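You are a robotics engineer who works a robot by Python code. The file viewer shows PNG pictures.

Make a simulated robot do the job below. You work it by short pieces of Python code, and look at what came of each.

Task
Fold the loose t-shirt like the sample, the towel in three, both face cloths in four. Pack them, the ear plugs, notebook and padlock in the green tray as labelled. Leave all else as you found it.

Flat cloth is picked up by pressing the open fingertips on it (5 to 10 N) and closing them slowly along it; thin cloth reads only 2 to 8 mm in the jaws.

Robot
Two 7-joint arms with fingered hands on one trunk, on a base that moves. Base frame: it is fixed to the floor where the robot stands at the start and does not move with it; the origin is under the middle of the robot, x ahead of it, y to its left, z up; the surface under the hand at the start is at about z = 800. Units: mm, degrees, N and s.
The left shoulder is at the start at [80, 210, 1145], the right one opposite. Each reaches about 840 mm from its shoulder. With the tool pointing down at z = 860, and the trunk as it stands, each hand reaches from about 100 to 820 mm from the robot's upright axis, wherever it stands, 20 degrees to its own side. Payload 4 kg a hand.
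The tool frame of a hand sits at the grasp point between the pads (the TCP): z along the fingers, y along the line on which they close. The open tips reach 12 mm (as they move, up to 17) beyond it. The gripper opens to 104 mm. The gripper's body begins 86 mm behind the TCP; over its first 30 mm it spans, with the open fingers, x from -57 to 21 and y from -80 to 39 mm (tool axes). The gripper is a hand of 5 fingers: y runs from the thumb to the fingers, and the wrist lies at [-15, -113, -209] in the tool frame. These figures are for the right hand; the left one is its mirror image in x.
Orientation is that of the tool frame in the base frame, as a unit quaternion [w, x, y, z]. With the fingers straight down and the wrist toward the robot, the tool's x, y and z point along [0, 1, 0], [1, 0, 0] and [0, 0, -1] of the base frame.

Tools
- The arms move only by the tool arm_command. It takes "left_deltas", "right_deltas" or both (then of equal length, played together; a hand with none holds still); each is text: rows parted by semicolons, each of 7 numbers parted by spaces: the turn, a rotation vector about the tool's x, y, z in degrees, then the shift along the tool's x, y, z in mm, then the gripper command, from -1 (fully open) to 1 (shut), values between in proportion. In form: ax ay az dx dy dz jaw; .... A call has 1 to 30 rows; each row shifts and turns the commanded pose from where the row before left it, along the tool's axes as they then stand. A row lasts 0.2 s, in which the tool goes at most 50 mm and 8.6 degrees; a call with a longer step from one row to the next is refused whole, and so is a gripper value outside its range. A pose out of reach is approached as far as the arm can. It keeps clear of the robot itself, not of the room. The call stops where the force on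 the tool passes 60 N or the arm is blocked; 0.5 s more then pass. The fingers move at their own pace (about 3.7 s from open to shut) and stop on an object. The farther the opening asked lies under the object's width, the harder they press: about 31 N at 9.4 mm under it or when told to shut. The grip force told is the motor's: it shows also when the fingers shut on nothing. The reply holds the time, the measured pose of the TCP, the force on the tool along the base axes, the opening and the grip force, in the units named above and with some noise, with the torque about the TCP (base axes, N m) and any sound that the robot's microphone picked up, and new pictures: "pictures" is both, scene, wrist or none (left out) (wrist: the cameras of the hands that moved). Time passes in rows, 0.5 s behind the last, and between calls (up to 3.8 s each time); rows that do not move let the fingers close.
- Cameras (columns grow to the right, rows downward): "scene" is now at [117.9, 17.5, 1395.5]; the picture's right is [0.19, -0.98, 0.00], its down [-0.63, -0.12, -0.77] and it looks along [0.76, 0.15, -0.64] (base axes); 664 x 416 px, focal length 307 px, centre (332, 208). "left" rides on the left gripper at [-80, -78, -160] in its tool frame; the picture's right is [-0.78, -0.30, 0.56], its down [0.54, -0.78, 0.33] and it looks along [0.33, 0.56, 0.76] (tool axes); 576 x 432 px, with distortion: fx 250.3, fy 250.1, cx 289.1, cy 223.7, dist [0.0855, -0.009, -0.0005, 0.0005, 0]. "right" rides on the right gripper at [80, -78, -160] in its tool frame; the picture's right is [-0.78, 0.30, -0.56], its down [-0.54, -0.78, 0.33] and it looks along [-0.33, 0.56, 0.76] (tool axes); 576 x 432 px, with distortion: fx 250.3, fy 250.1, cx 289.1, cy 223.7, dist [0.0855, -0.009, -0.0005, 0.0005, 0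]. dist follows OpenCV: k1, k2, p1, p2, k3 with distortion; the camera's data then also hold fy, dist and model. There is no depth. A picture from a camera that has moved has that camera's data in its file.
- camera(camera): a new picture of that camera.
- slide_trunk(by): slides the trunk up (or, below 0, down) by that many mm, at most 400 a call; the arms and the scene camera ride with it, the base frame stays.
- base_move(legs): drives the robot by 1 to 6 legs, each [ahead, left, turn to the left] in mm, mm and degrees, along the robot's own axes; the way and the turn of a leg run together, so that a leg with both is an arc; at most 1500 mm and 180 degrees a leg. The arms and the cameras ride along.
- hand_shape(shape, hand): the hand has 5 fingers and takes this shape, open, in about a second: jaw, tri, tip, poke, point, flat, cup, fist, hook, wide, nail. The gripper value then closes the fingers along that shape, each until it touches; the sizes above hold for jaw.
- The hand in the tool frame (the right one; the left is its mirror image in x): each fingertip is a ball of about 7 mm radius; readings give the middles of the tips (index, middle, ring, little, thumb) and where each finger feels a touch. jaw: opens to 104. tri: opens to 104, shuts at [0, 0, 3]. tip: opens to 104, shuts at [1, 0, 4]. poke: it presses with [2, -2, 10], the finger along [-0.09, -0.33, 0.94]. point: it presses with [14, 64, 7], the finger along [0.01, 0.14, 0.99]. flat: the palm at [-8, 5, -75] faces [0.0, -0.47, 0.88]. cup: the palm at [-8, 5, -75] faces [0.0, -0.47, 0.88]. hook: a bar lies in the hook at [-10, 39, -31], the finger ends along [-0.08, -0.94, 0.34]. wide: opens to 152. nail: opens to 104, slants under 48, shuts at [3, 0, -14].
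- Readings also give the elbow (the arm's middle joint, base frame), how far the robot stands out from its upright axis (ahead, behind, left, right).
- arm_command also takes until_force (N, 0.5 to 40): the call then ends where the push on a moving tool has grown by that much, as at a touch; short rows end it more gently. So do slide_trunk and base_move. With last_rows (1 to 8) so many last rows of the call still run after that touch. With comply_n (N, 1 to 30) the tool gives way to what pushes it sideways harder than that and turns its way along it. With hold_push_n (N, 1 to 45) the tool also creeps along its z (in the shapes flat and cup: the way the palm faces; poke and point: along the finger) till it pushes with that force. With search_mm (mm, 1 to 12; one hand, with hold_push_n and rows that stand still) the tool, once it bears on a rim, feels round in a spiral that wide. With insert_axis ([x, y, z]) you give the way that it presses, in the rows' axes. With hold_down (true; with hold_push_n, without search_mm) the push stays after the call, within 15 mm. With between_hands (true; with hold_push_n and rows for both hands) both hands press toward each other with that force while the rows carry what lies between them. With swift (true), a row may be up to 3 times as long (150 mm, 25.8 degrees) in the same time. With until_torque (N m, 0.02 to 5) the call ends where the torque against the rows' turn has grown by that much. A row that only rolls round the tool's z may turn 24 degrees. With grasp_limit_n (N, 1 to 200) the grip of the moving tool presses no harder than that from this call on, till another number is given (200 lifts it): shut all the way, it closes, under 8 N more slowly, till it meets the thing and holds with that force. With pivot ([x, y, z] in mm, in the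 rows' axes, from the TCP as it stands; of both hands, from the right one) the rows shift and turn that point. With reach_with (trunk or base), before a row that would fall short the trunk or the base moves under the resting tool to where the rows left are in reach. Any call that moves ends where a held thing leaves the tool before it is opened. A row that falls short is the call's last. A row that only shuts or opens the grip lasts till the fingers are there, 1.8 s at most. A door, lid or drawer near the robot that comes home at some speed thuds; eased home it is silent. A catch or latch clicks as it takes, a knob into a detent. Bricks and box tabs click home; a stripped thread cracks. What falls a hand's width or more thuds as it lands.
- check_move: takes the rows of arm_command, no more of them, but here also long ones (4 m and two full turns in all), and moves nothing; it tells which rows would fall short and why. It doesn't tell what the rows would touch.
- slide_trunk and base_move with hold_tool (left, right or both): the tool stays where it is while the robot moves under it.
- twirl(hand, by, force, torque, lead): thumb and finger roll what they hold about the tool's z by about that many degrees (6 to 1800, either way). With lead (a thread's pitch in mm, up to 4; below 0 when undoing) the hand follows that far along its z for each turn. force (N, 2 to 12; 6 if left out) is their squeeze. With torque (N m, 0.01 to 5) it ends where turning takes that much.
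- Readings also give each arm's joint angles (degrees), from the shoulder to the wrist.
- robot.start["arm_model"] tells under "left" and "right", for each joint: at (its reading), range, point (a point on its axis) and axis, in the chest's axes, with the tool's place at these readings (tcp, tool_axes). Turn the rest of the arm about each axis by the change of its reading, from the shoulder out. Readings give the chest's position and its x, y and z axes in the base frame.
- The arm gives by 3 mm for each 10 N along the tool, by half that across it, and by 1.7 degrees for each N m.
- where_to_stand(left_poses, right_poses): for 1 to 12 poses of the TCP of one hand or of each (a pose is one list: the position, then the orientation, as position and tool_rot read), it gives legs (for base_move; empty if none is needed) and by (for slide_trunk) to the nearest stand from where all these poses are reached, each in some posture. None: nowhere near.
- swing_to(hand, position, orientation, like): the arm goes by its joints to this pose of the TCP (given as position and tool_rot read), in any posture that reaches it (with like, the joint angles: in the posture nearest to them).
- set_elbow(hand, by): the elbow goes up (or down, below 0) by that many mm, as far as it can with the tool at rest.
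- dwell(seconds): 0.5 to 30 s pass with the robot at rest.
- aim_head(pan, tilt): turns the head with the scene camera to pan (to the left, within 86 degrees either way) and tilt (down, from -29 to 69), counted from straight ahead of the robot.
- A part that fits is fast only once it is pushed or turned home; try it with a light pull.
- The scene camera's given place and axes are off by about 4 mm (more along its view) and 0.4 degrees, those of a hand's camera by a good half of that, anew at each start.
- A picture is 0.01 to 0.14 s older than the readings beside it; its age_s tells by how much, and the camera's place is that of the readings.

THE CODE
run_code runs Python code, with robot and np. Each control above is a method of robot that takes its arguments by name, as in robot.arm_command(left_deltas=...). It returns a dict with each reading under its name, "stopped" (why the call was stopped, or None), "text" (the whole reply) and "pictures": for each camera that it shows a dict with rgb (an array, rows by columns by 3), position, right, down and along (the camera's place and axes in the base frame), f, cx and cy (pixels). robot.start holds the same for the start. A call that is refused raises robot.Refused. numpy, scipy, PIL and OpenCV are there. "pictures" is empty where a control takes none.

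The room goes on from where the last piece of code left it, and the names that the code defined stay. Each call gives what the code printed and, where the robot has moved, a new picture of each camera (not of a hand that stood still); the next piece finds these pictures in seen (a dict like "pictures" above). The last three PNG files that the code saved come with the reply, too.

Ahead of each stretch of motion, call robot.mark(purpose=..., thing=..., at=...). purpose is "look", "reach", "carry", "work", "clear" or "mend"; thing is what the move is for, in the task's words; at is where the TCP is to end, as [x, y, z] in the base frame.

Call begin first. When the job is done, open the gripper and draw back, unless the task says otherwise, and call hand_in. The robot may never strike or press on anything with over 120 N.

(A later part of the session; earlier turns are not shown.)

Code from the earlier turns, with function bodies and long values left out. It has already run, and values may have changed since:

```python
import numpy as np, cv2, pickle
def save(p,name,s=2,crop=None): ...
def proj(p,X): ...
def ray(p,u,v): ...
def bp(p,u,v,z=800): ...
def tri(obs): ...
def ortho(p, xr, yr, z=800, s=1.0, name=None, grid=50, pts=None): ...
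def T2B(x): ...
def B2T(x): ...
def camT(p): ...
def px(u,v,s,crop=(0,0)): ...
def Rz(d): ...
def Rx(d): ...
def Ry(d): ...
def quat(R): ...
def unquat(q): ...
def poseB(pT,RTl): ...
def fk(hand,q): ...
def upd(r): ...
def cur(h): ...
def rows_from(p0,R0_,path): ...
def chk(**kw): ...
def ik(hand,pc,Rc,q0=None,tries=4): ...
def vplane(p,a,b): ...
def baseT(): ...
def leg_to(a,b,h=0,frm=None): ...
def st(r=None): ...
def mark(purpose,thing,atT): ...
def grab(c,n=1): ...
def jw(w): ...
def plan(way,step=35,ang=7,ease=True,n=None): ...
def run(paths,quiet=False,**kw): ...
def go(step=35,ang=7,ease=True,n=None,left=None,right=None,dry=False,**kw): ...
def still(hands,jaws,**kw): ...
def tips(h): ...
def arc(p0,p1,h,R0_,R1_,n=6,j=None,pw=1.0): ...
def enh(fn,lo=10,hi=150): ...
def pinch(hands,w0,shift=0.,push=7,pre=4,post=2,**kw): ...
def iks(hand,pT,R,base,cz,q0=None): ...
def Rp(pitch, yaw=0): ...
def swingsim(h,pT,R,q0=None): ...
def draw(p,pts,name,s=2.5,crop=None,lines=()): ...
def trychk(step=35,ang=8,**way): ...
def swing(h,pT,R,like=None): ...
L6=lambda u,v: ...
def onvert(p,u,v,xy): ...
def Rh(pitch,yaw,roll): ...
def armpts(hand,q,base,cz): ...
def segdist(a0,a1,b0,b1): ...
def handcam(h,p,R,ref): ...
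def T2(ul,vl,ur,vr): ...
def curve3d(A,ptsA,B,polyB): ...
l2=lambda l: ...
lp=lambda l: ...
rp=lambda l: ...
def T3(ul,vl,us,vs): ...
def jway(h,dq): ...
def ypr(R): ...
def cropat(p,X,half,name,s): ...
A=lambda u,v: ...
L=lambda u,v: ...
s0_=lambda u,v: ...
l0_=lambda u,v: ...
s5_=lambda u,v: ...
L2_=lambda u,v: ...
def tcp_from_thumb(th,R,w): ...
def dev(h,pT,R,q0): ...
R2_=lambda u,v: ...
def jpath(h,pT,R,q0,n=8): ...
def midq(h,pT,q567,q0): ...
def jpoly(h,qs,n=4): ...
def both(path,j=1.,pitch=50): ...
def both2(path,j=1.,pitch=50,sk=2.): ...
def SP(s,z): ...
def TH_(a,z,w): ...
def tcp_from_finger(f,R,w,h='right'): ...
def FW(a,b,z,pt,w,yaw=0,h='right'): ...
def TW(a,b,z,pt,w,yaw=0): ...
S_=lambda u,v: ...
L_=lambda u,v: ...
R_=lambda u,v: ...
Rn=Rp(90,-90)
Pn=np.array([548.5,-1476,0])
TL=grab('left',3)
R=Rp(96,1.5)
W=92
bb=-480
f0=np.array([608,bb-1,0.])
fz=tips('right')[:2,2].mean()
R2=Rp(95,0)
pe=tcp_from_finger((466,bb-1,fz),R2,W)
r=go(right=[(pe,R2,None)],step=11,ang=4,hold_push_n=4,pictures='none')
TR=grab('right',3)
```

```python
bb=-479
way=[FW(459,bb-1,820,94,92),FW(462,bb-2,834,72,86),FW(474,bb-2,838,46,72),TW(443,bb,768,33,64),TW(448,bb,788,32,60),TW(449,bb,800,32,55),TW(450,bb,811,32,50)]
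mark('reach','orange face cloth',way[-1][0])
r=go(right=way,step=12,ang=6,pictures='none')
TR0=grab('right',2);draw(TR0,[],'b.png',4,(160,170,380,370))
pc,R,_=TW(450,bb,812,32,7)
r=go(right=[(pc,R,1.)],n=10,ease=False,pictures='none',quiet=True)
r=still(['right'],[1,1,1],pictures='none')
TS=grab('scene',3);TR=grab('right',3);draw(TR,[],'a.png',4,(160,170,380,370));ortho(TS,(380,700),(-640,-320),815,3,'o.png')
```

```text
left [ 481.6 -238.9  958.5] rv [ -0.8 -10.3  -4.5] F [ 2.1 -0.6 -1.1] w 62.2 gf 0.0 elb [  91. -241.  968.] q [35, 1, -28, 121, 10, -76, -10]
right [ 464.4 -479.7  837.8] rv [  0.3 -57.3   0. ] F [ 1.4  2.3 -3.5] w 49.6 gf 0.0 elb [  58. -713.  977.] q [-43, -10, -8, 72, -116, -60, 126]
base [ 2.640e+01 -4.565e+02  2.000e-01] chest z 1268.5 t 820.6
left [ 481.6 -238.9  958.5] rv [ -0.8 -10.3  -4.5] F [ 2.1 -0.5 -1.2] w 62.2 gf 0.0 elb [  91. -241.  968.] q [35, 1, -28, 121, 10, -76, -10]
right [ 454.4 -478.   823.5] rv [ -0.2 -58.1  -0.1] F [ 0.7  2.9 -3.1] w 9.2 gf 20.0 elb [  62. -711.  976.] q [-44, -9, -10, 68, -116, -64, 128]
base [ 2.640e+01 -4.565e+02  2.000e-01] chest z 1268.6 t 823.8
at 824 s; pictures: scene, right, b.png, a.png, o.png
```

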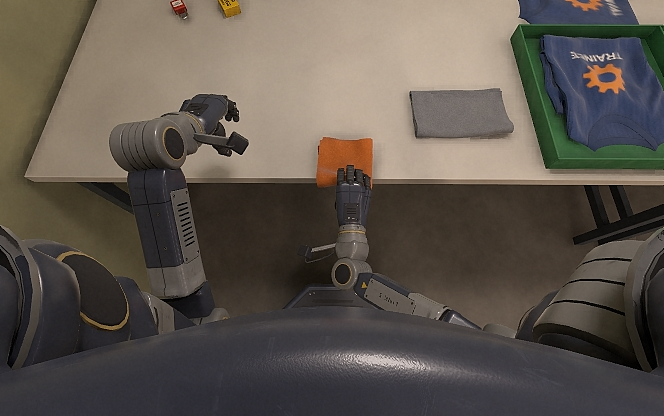

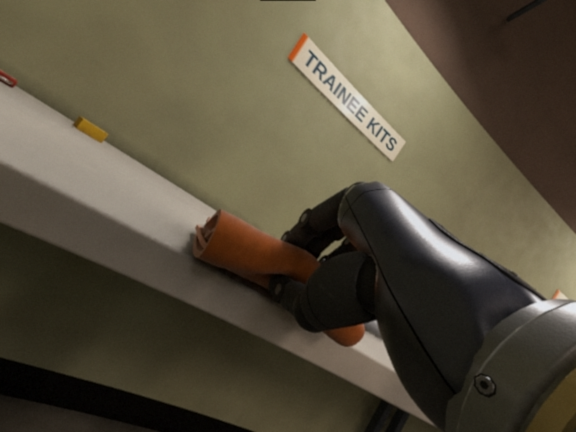

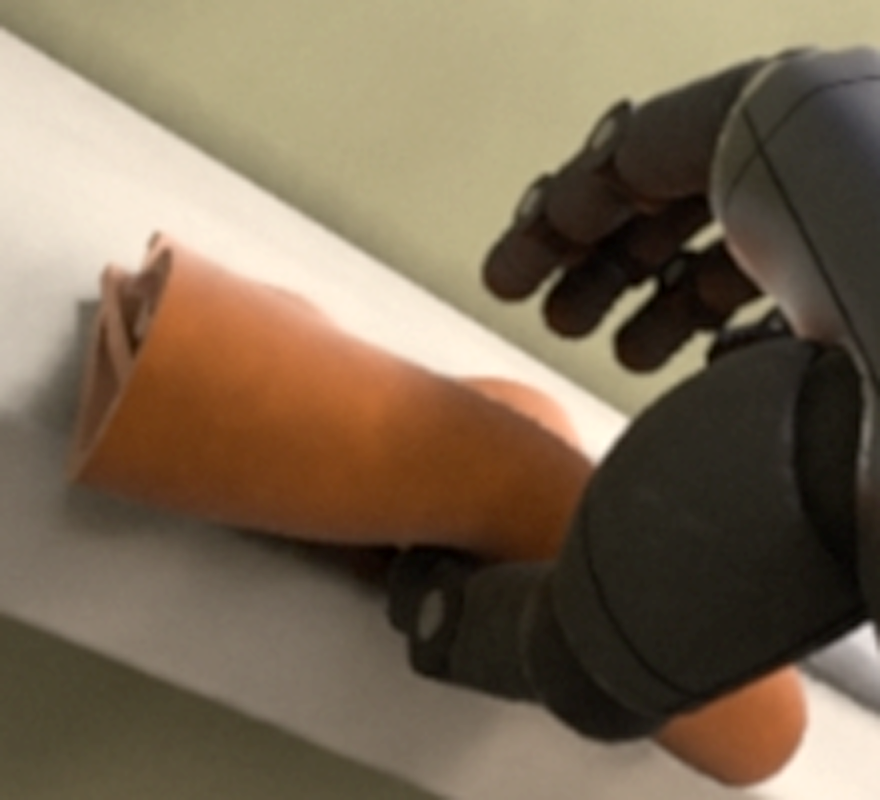

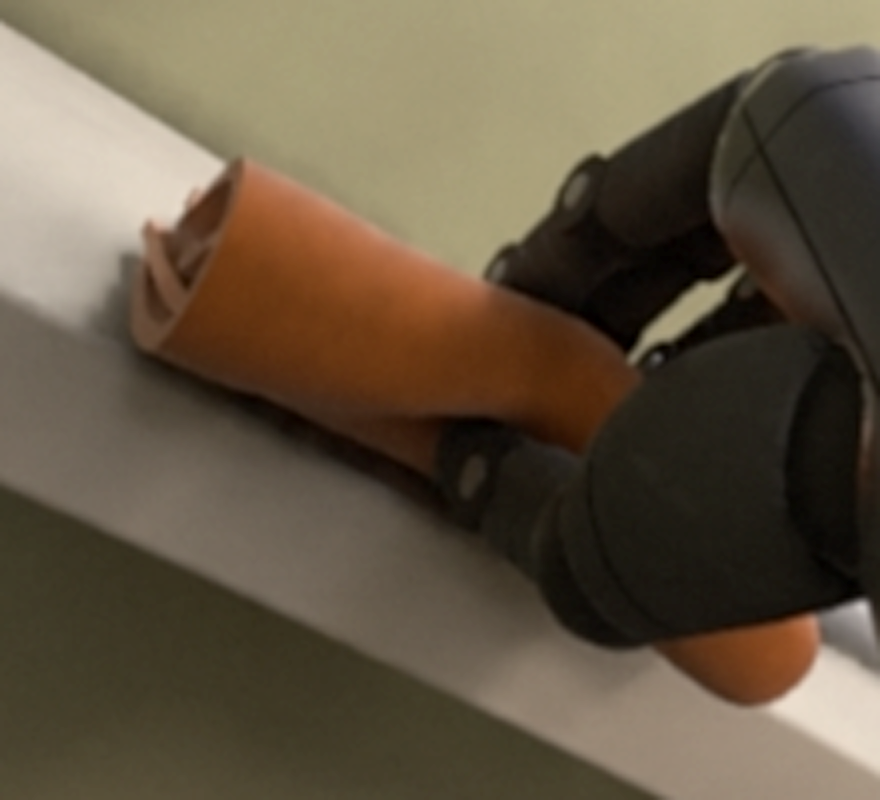

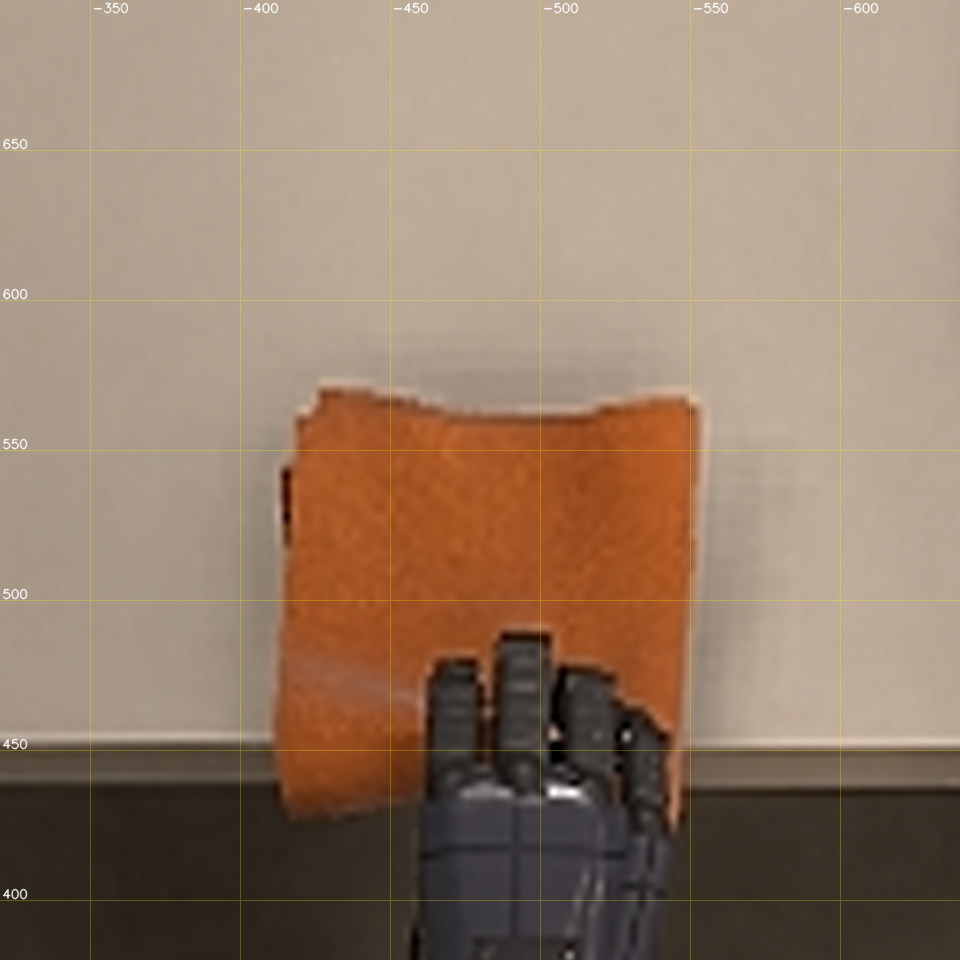

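```python
mark('carry','orange face cloth',(640,-1500,1000))
r=go(right=[((468,bb,868),Rp(42,0),1.),((500,bb,920),Rp(58,0),1.),((530,bb-2,965),Rp(74,4),1.),((545,bb-6,1000),Rp(86,10),1.)],step=18,ang=5,pictures='none')
TR=grab('right',2);draw(TR,[],'b.png',4,(130,170,400,400))
r=robot.base_move(legs=[leg_to(136,-1478,0)]);upd(r);st(r)
TS=grab('scene',3);TR=grab('right',3);TL=grab('left',3);draw(TL,[],'a.png',3,(300,0,576,260))
```

```text
left [ 481.5 -238.8  958.6] rv [ -0.8 -10.3  -4.5] F [ 2.2 -0.8 -1.2] w 62.2 gf 0.0 elb [  90. -242.  968.] q [35, 1, -28, 121, 10, -76, -10]
right [ 544.5 -484.8 1000.4] rv [ 0.3 -3.9 10. ] F [-0.2  2.6 -3.3] w 6.7 gf 19.9 elb [ 221. -611.  995.] q [-24, 28, 0, 102, -9, -90, 11]
base [ 2.640e+01 -4.565e+02  2.000e-01] chest z 1268.5 t 826.9
left [  597.6 -1267.6   958.3] rv [ -0.8 -10.3  -3.7] F [ 1.  -1.6 -1.2] w 62.2 gf 0.1 elb [  207. -1277.   968.] q [35, 1, -28, 121, 10, -76, -10]
right [  664.  -1512.4  1000.2] rv [ 0.4 -4.  10.8] F [ 2.2  3.  -3.6] w 6.6 gf 20.1 elb [  342. -1645.   995.] q [-24, 28, 0, 102, -9, -90, 11]
base [ 1.4570e+02 -1.4898e+03  1.2000e+00] chest z 1268.5 t 832.9
at 833 s; pictures: scene, right, left, b.png, a.png
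```

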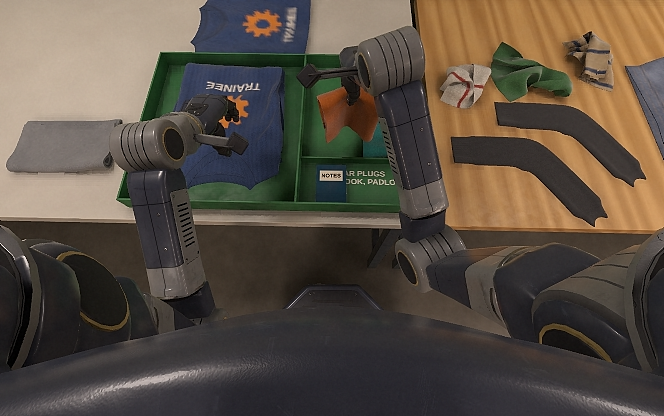

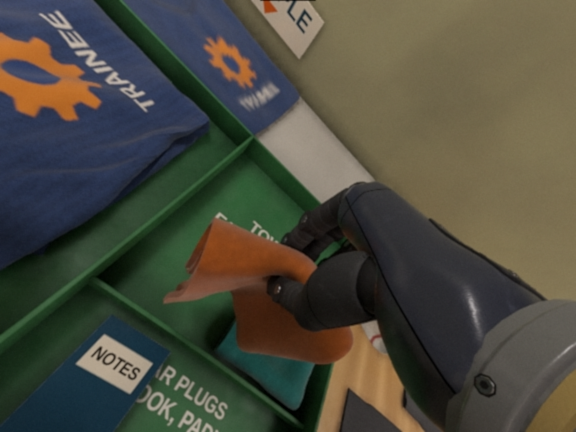

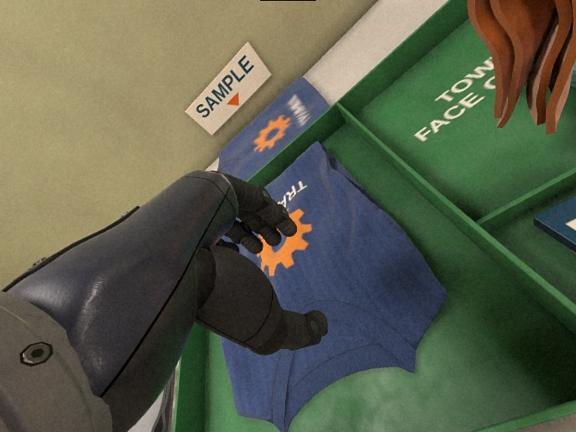

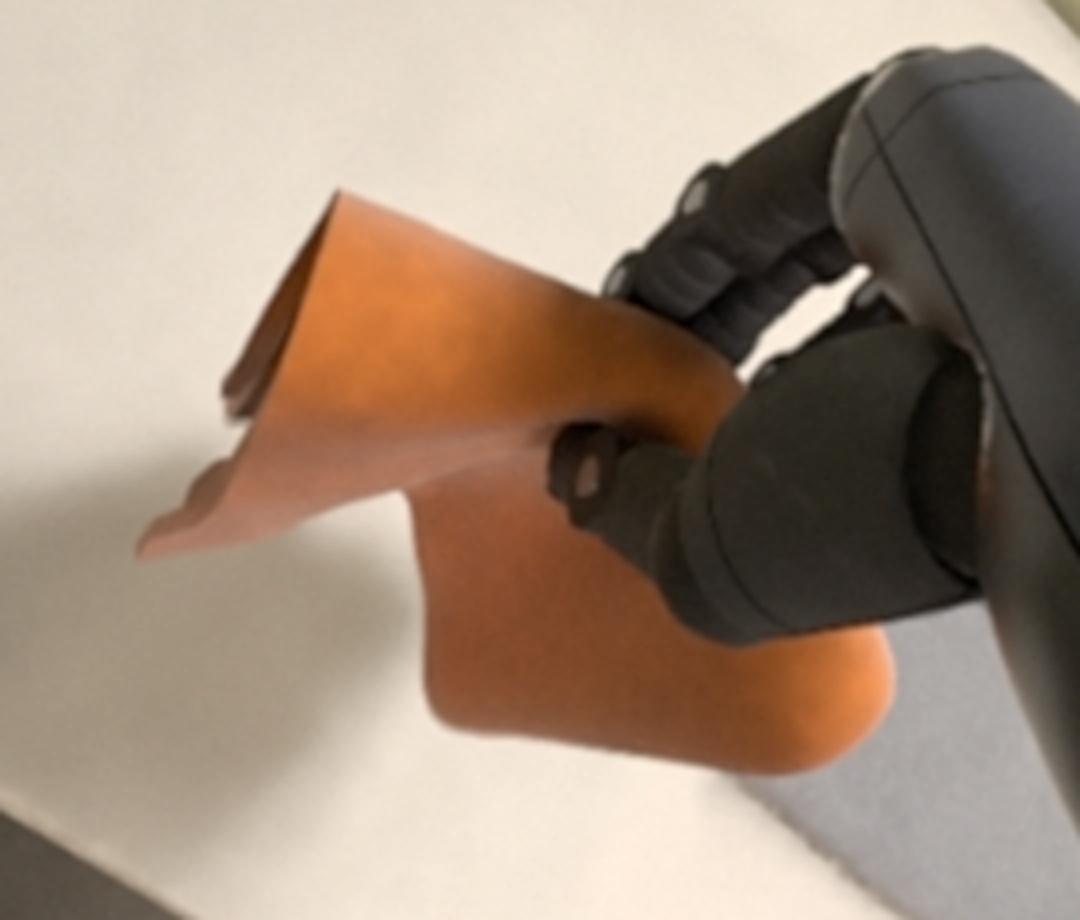

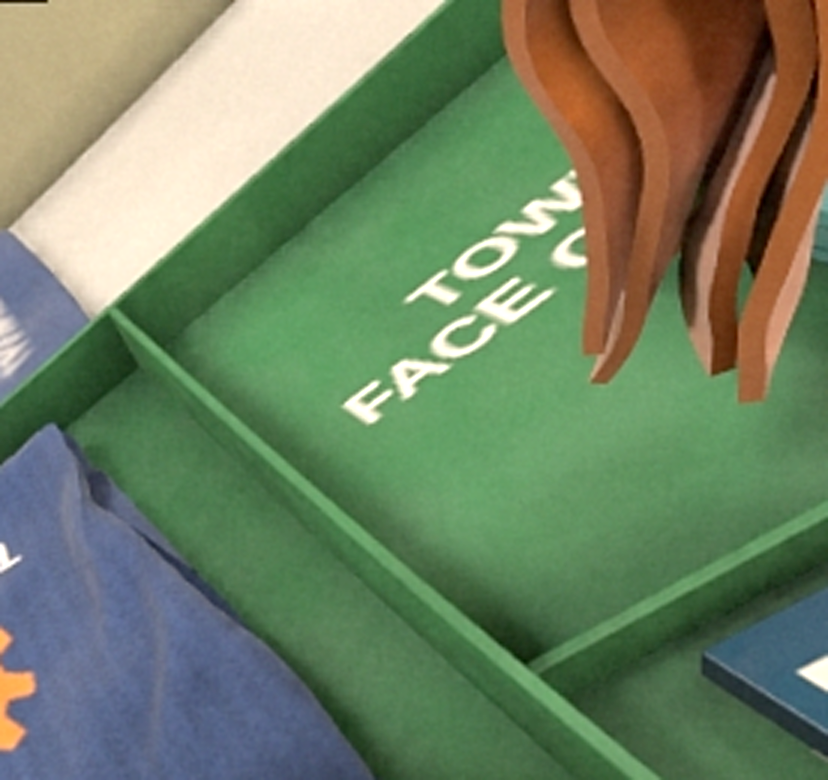

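```python
draw(TS,[],'c.png',12,(305,75,395,160));draw(TR,[],'b.png',4,(130,170,400,400))
ortho(TR,(560,960),(-1740,-1360),812,2.5,'o.png')
```

```text
at 833 s; pictures: c.png, b.png, o.png
```

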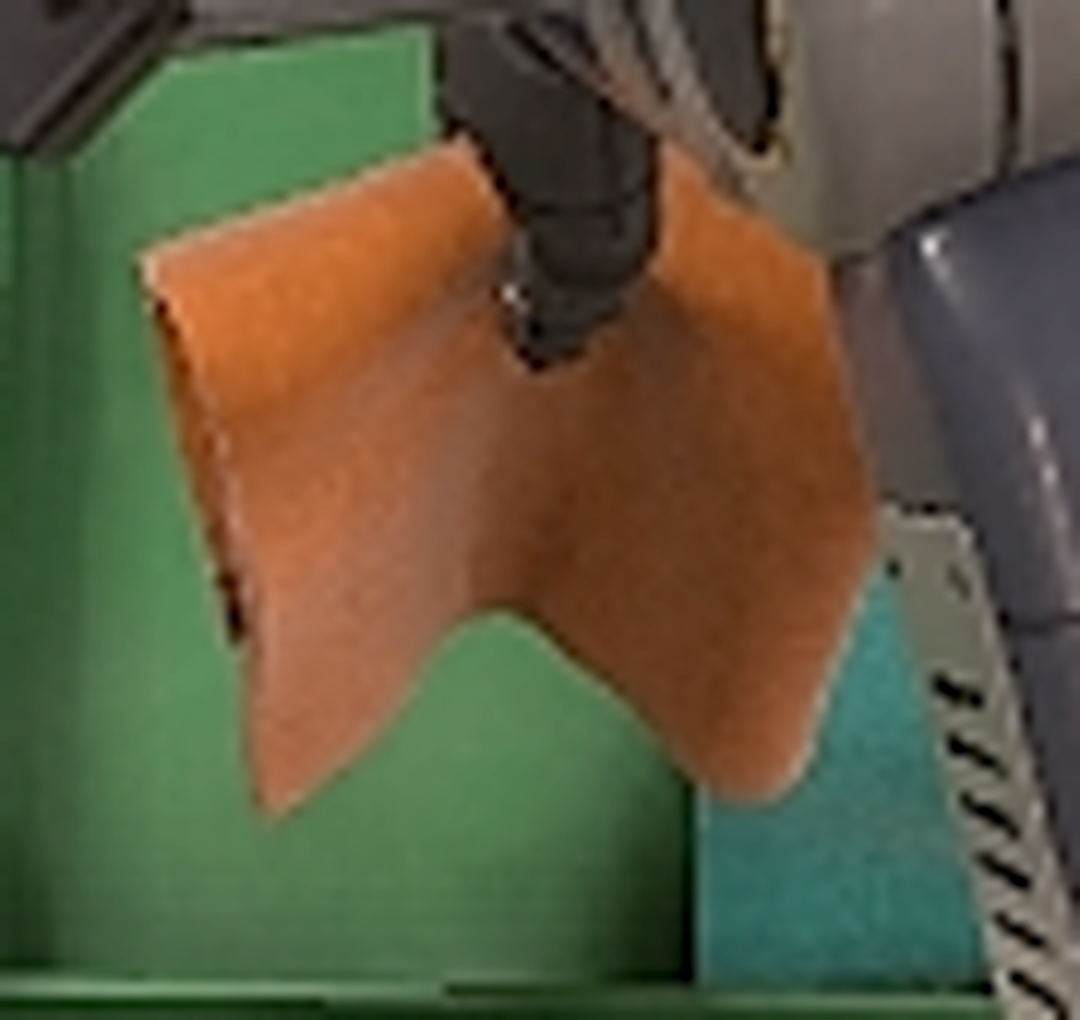

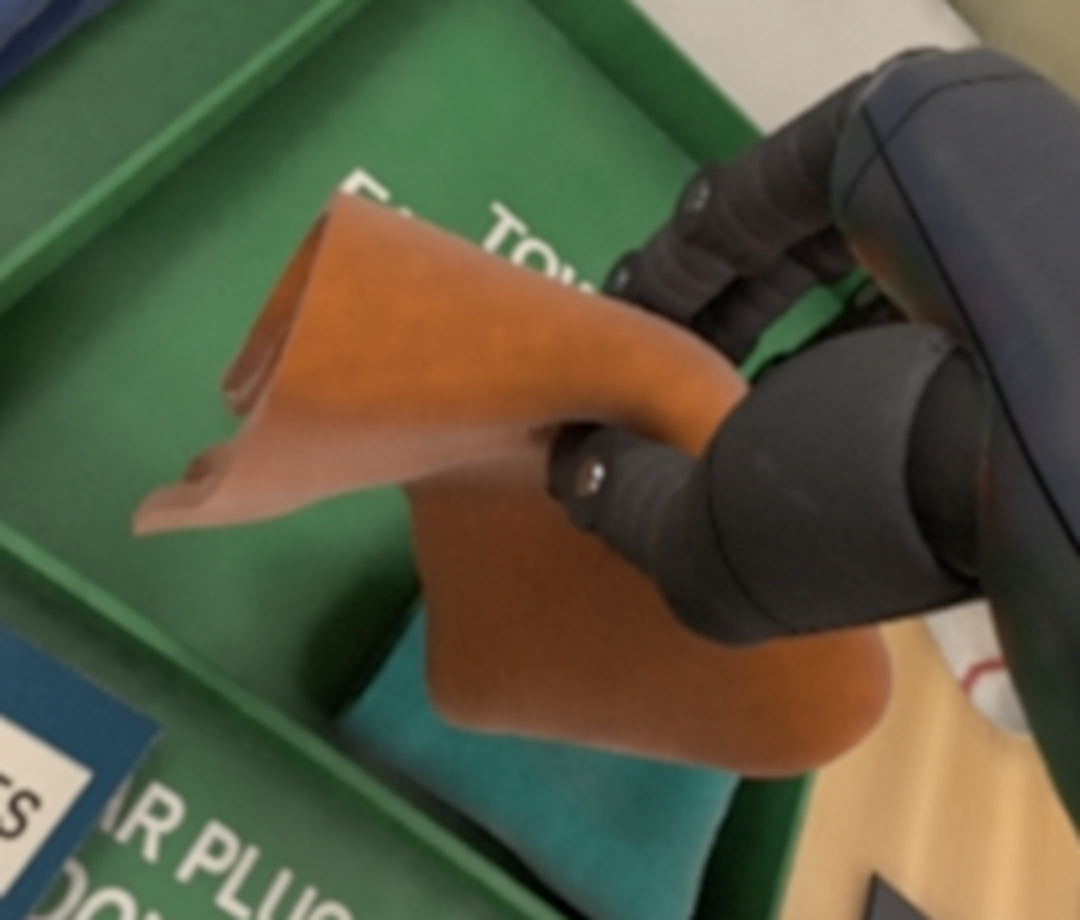

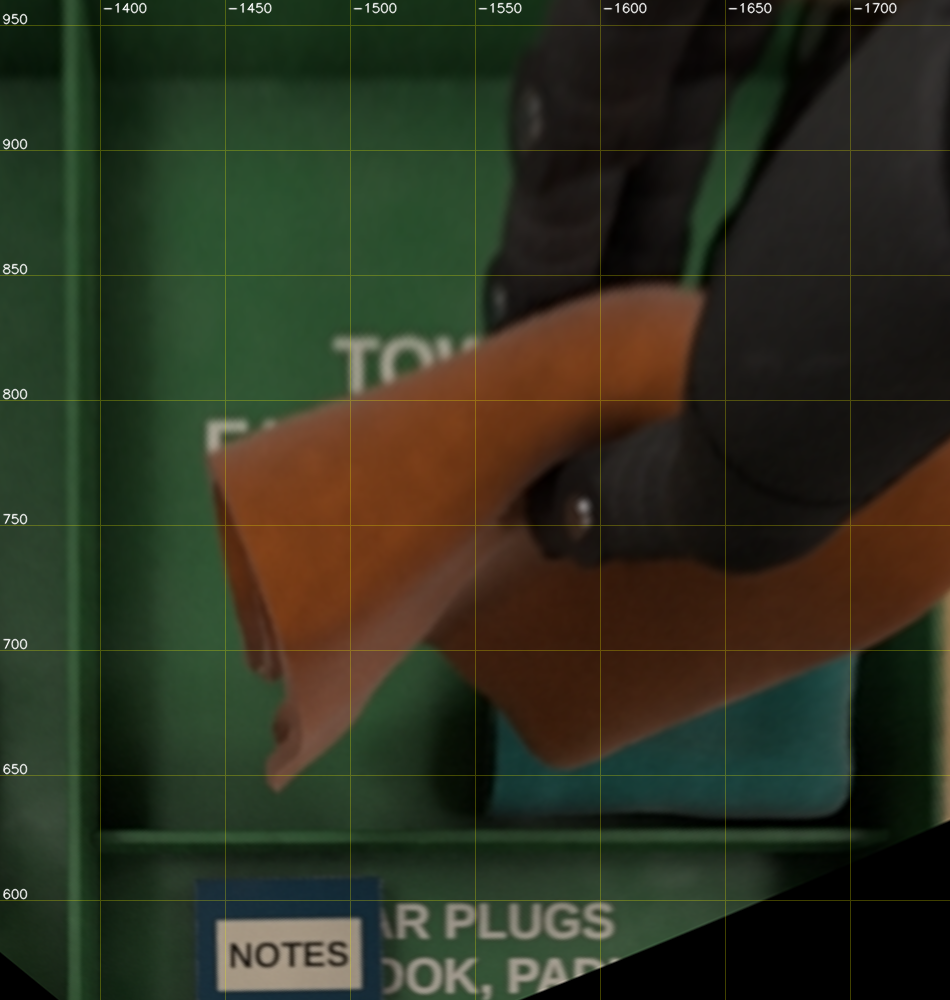

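```python
S_=lambda u,v:(TS,*px(u,v,12,(305,75)));R_=lambda u,v:(TR,*px(u,v,4,(130,170)));L_=lambda u,v:(TL,*px(u,v,3,(300,0)))
print('spine wing',tri([S_(740,800),R_(440,718)]))
print('left wing',tri([S_(272,820),R_(135,530),L_(752,402)]))
print('valley',tri([S_(500,610),R_(405,487)]))
print('top half left',tri([S_(235,635),R_(235,412),L_(600,383)]))
print(cur('right')[0])
```

```text
spine wing (array([  634.2, -1557.6,   879.9]), array([0.1, 0.1]))
left wing (array([  624.3, -1467.4,   889.2]), array([2. , 2.3, 1.4]))
valley (array([  671.3, -1511.9,   888.6]), array([0.8, 0.8]))
top half left (array([  661.5, -1462.2,   886.4]), array([3.9, 2.7, 2.8]))
[  664.02363447 -1512.42761574  1000.2       ]
at 833 s; pictures: none, as the robot has not moved
```

```python
bt=-1476
mark('carry','orange face cloth',(669,bt,835))
way=[((780,-1500,970),Rp(88,9),1.),((848,-1488,936),Rp(87,8),1.),((835,-1486,922),Rp(86,8),1.),((800,-1480,912),Rp(82,7),1.),((765,-1477,898),Rp(74,4),1.),((730,bt,876),Rp(64,1),1.),((698,bt,852),Rp(58,0),1.),((669,bt,835),Rp(57,0),1.)]
r=go(right=way,step=14,ang=5,pictures='none')
print(tips('right'))
TS=grab('scene',4);TL=grab('left',4);TR=grab('right',3)
draw(TL,[],'a.png',4,(340,0,576,220));ortho(TS,(560,960),(-1740,-1380),815,2.5,'o.png')
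```

```text
left [  597.7 -1268.6   958.4] rv [ -0.7 -10.2  -3.7] F [ 1.5 -0.9 -1.5] w 62.2 gf 0.0 elb [  207. -1276.   968.] q [35, 1, -28, 121, 10, -76, -10]
right [  668.8 -1477.1   834.5] rv [  0.3 -33.    0. ] F [ 1.3  3.3 -4.2] w 5.0 gf 19.6 elb [  236. -1695.   968.] q [-35, 5, -6, 78, -68, -43, 79]
base [ 1.4560e+02 -1.4899e+03  1.2000e+00] chest z 1268.6 t 840.1
[[  680.5 -1469.4   837.3]
 [  681.  -1488.    836.9]
 [  673.1 -1503.8   837.6]
 [  667.3 -1519.5   847.9]
 [  663.2 -1474.9   828. ]]
at 840 s; pictures: scene, right, a.png, o.png
```

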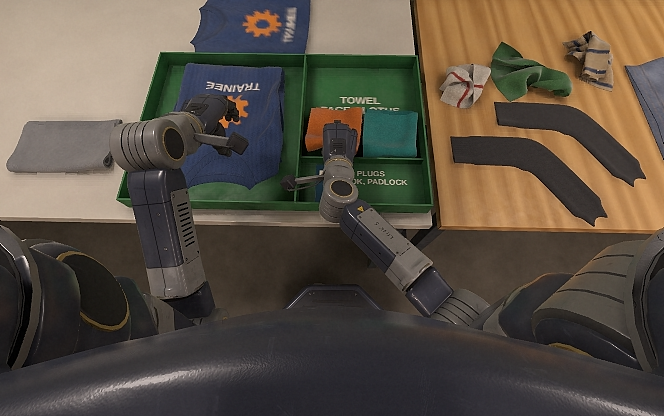

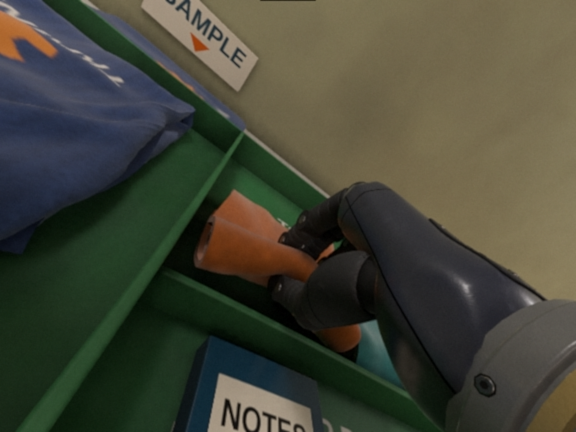

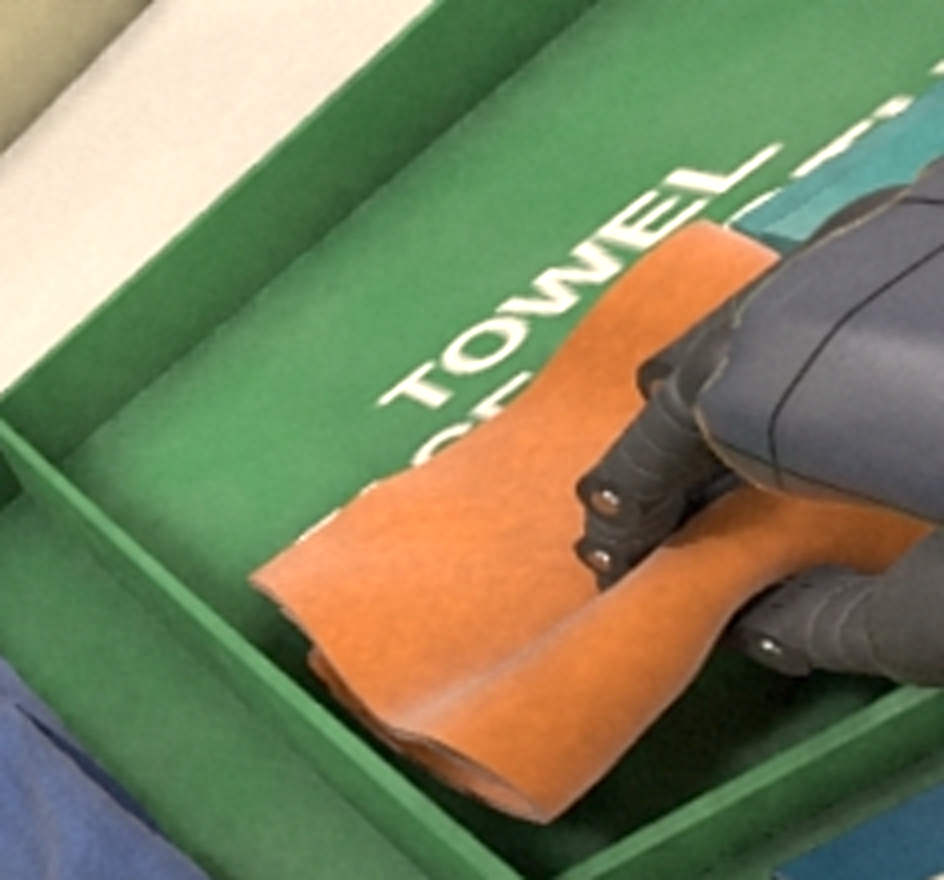

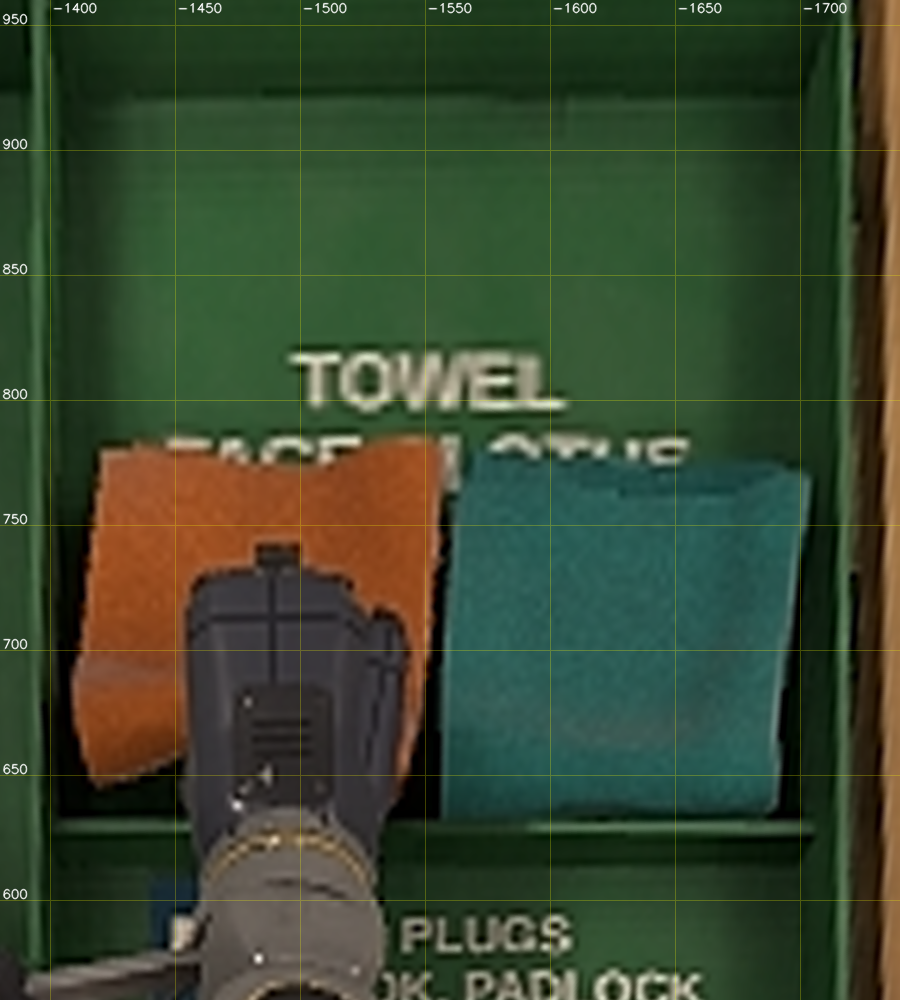

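```python
mark('clear','orange face cloth',(615,bt,915))
r=go(right=[((665,bt,834),Rp(57,0),1.)],n=1,pictures='none',quiet=True)
r=go(right=[TW(659,bt,825,58,40)],n=7,ease=False,pictures='none',quiet=True)
r=go(right=[TW(646,bt,831,58,44),TW(631,bt,842,58,44),TW(610,bt,860,59,44),TW(600,bt-10,900,68,52),((660,-1580,940),Rp(88,0),jw(80))],step=12,ang=6,pictures='none')
TS=grab('scene',4);TL=grab('left',4);TR=grab('right',3)
draw(TL,[],'a.png',4,(340,0,576,220));draw(TR,[],'b.png',3.5,(0,80,320,360));ortho(TS,(560,960),(-1740,-1380),815,2.5,'o.png')
```

```text
left [  597.7 -1268.8   958.5] rv [ -0.7 -10.2  -3.7] F [ 1.6 -0.9 -1.5] w 62.2 gf 0.1 elb [  207. -1277.   968.] q [35, 1, -28, 121, 10, -76, -10]
right [  660.3 -1580.9   939.6] rv [ 0.1 -1.7 -0.1] F [-0.1  4.  -1.1] w 77.4 gf 0.1 elb [  300. -1667.   978.] q [-21, 18, 5, 102, -12, -83, 15]
base [ 1.4560e+02 -1.4899e+03  1.2000e+00] chest z 1268.5 t 846.5
at 847 s; pictures: scene, right, a.png, b.png, o.png
```

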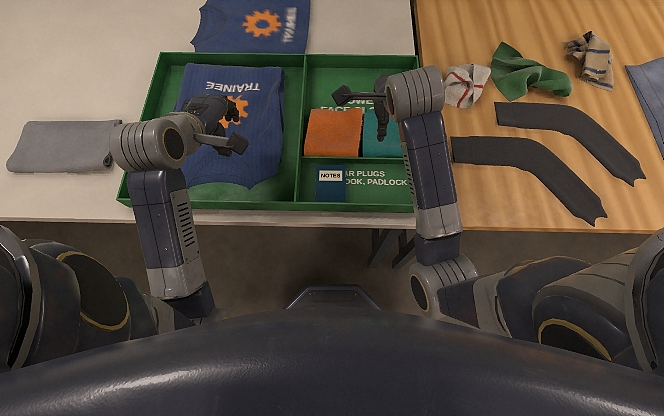

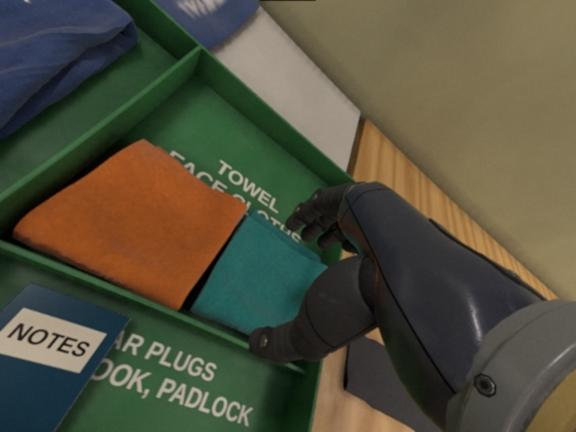

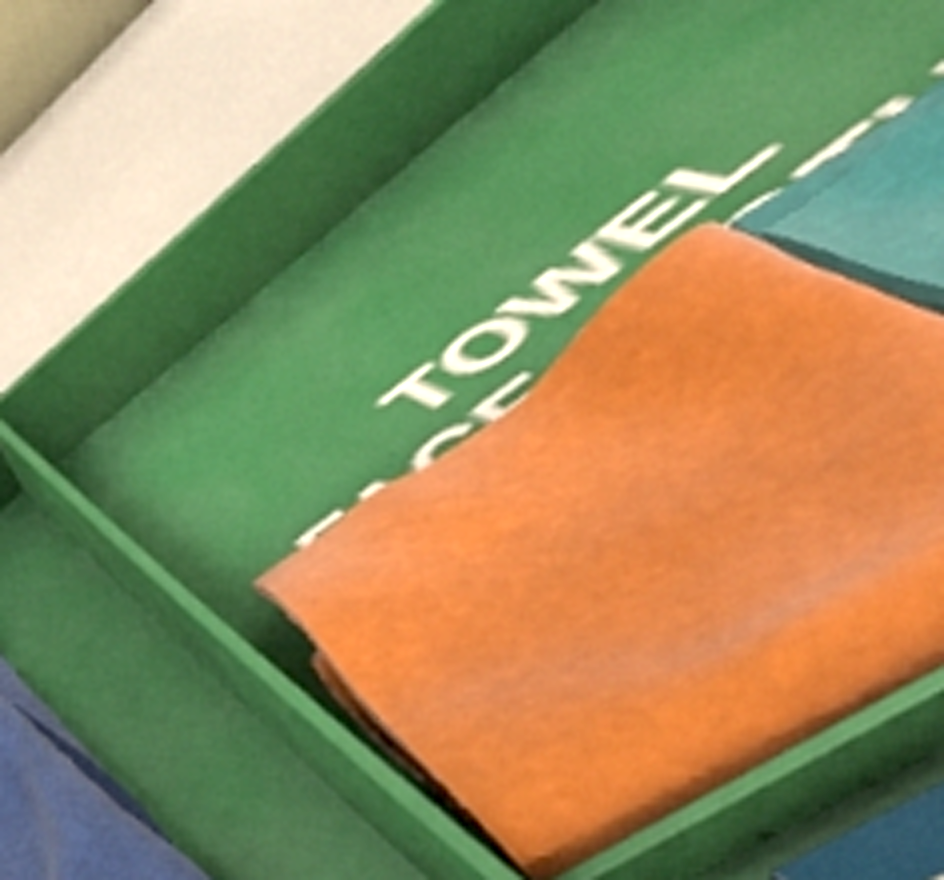

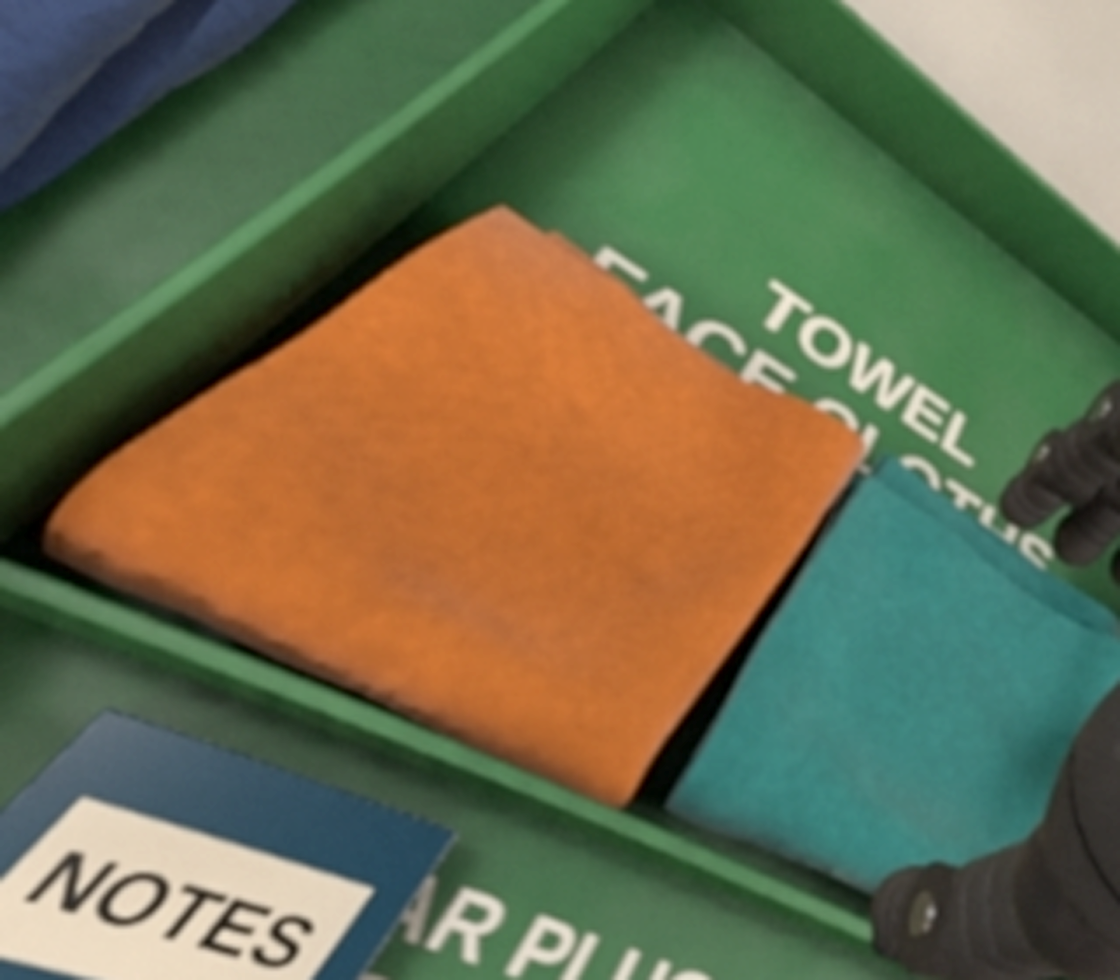

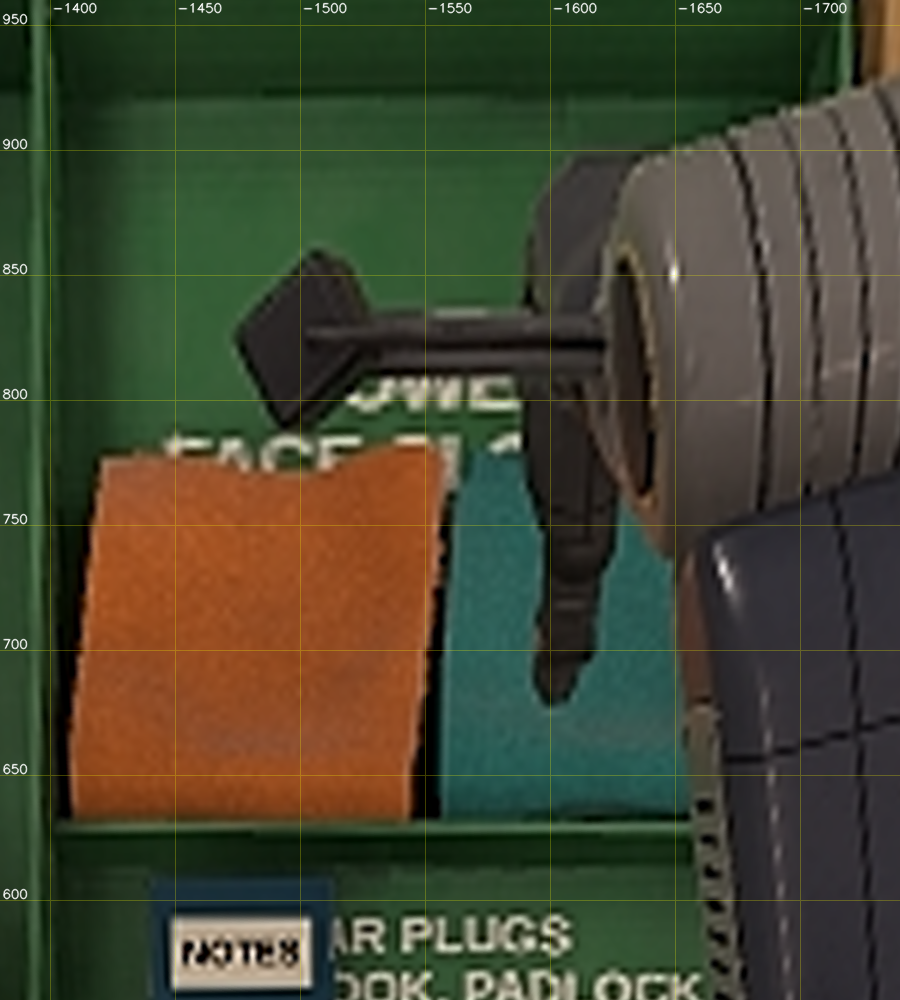

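```python
mark('reach','towel',(546,-880,940))
r=robot.base_move(legs=[leg_to(32,-790,0)]);upd(r);st(r)
TS=grab('scene',4);TL=grab('left',3);TR=grab('right',3)
ortho(TR,(520,780),(-960,-620),810,3,'o.png');ortho(TL,(520,780),(-960,-620),810,3,'o1.png');ortho(TS,(520,780),(-960,-620),810,3,'o2.png')
```

```text
left [ 492.6 -586.2  958.8] rv [ -0.8 -10.3  -5.4] F [ 1.5 -0.2 -1.9] w 62.2 gf 0.1 elb [ 102. -581.  968.] q [35, 1, -28, 121, 10, -76, -10]
right [ 545.8 -899.6  939.5] rv [ 0.1 -1.7 -1.8] F [ 0.5  1.9 -1.8] w 77.4 gf 0.1 elb [ 183. -974.  978.] q [-21, 18, 5, 102, -12, -83, 15]
base [ 3.280e+01 -7.919e+02 -7.000e-01] chest z 1268.5 t 850.6
at 851 s; pictures: scene, right, left, o.png, o1.png, o2.png
```

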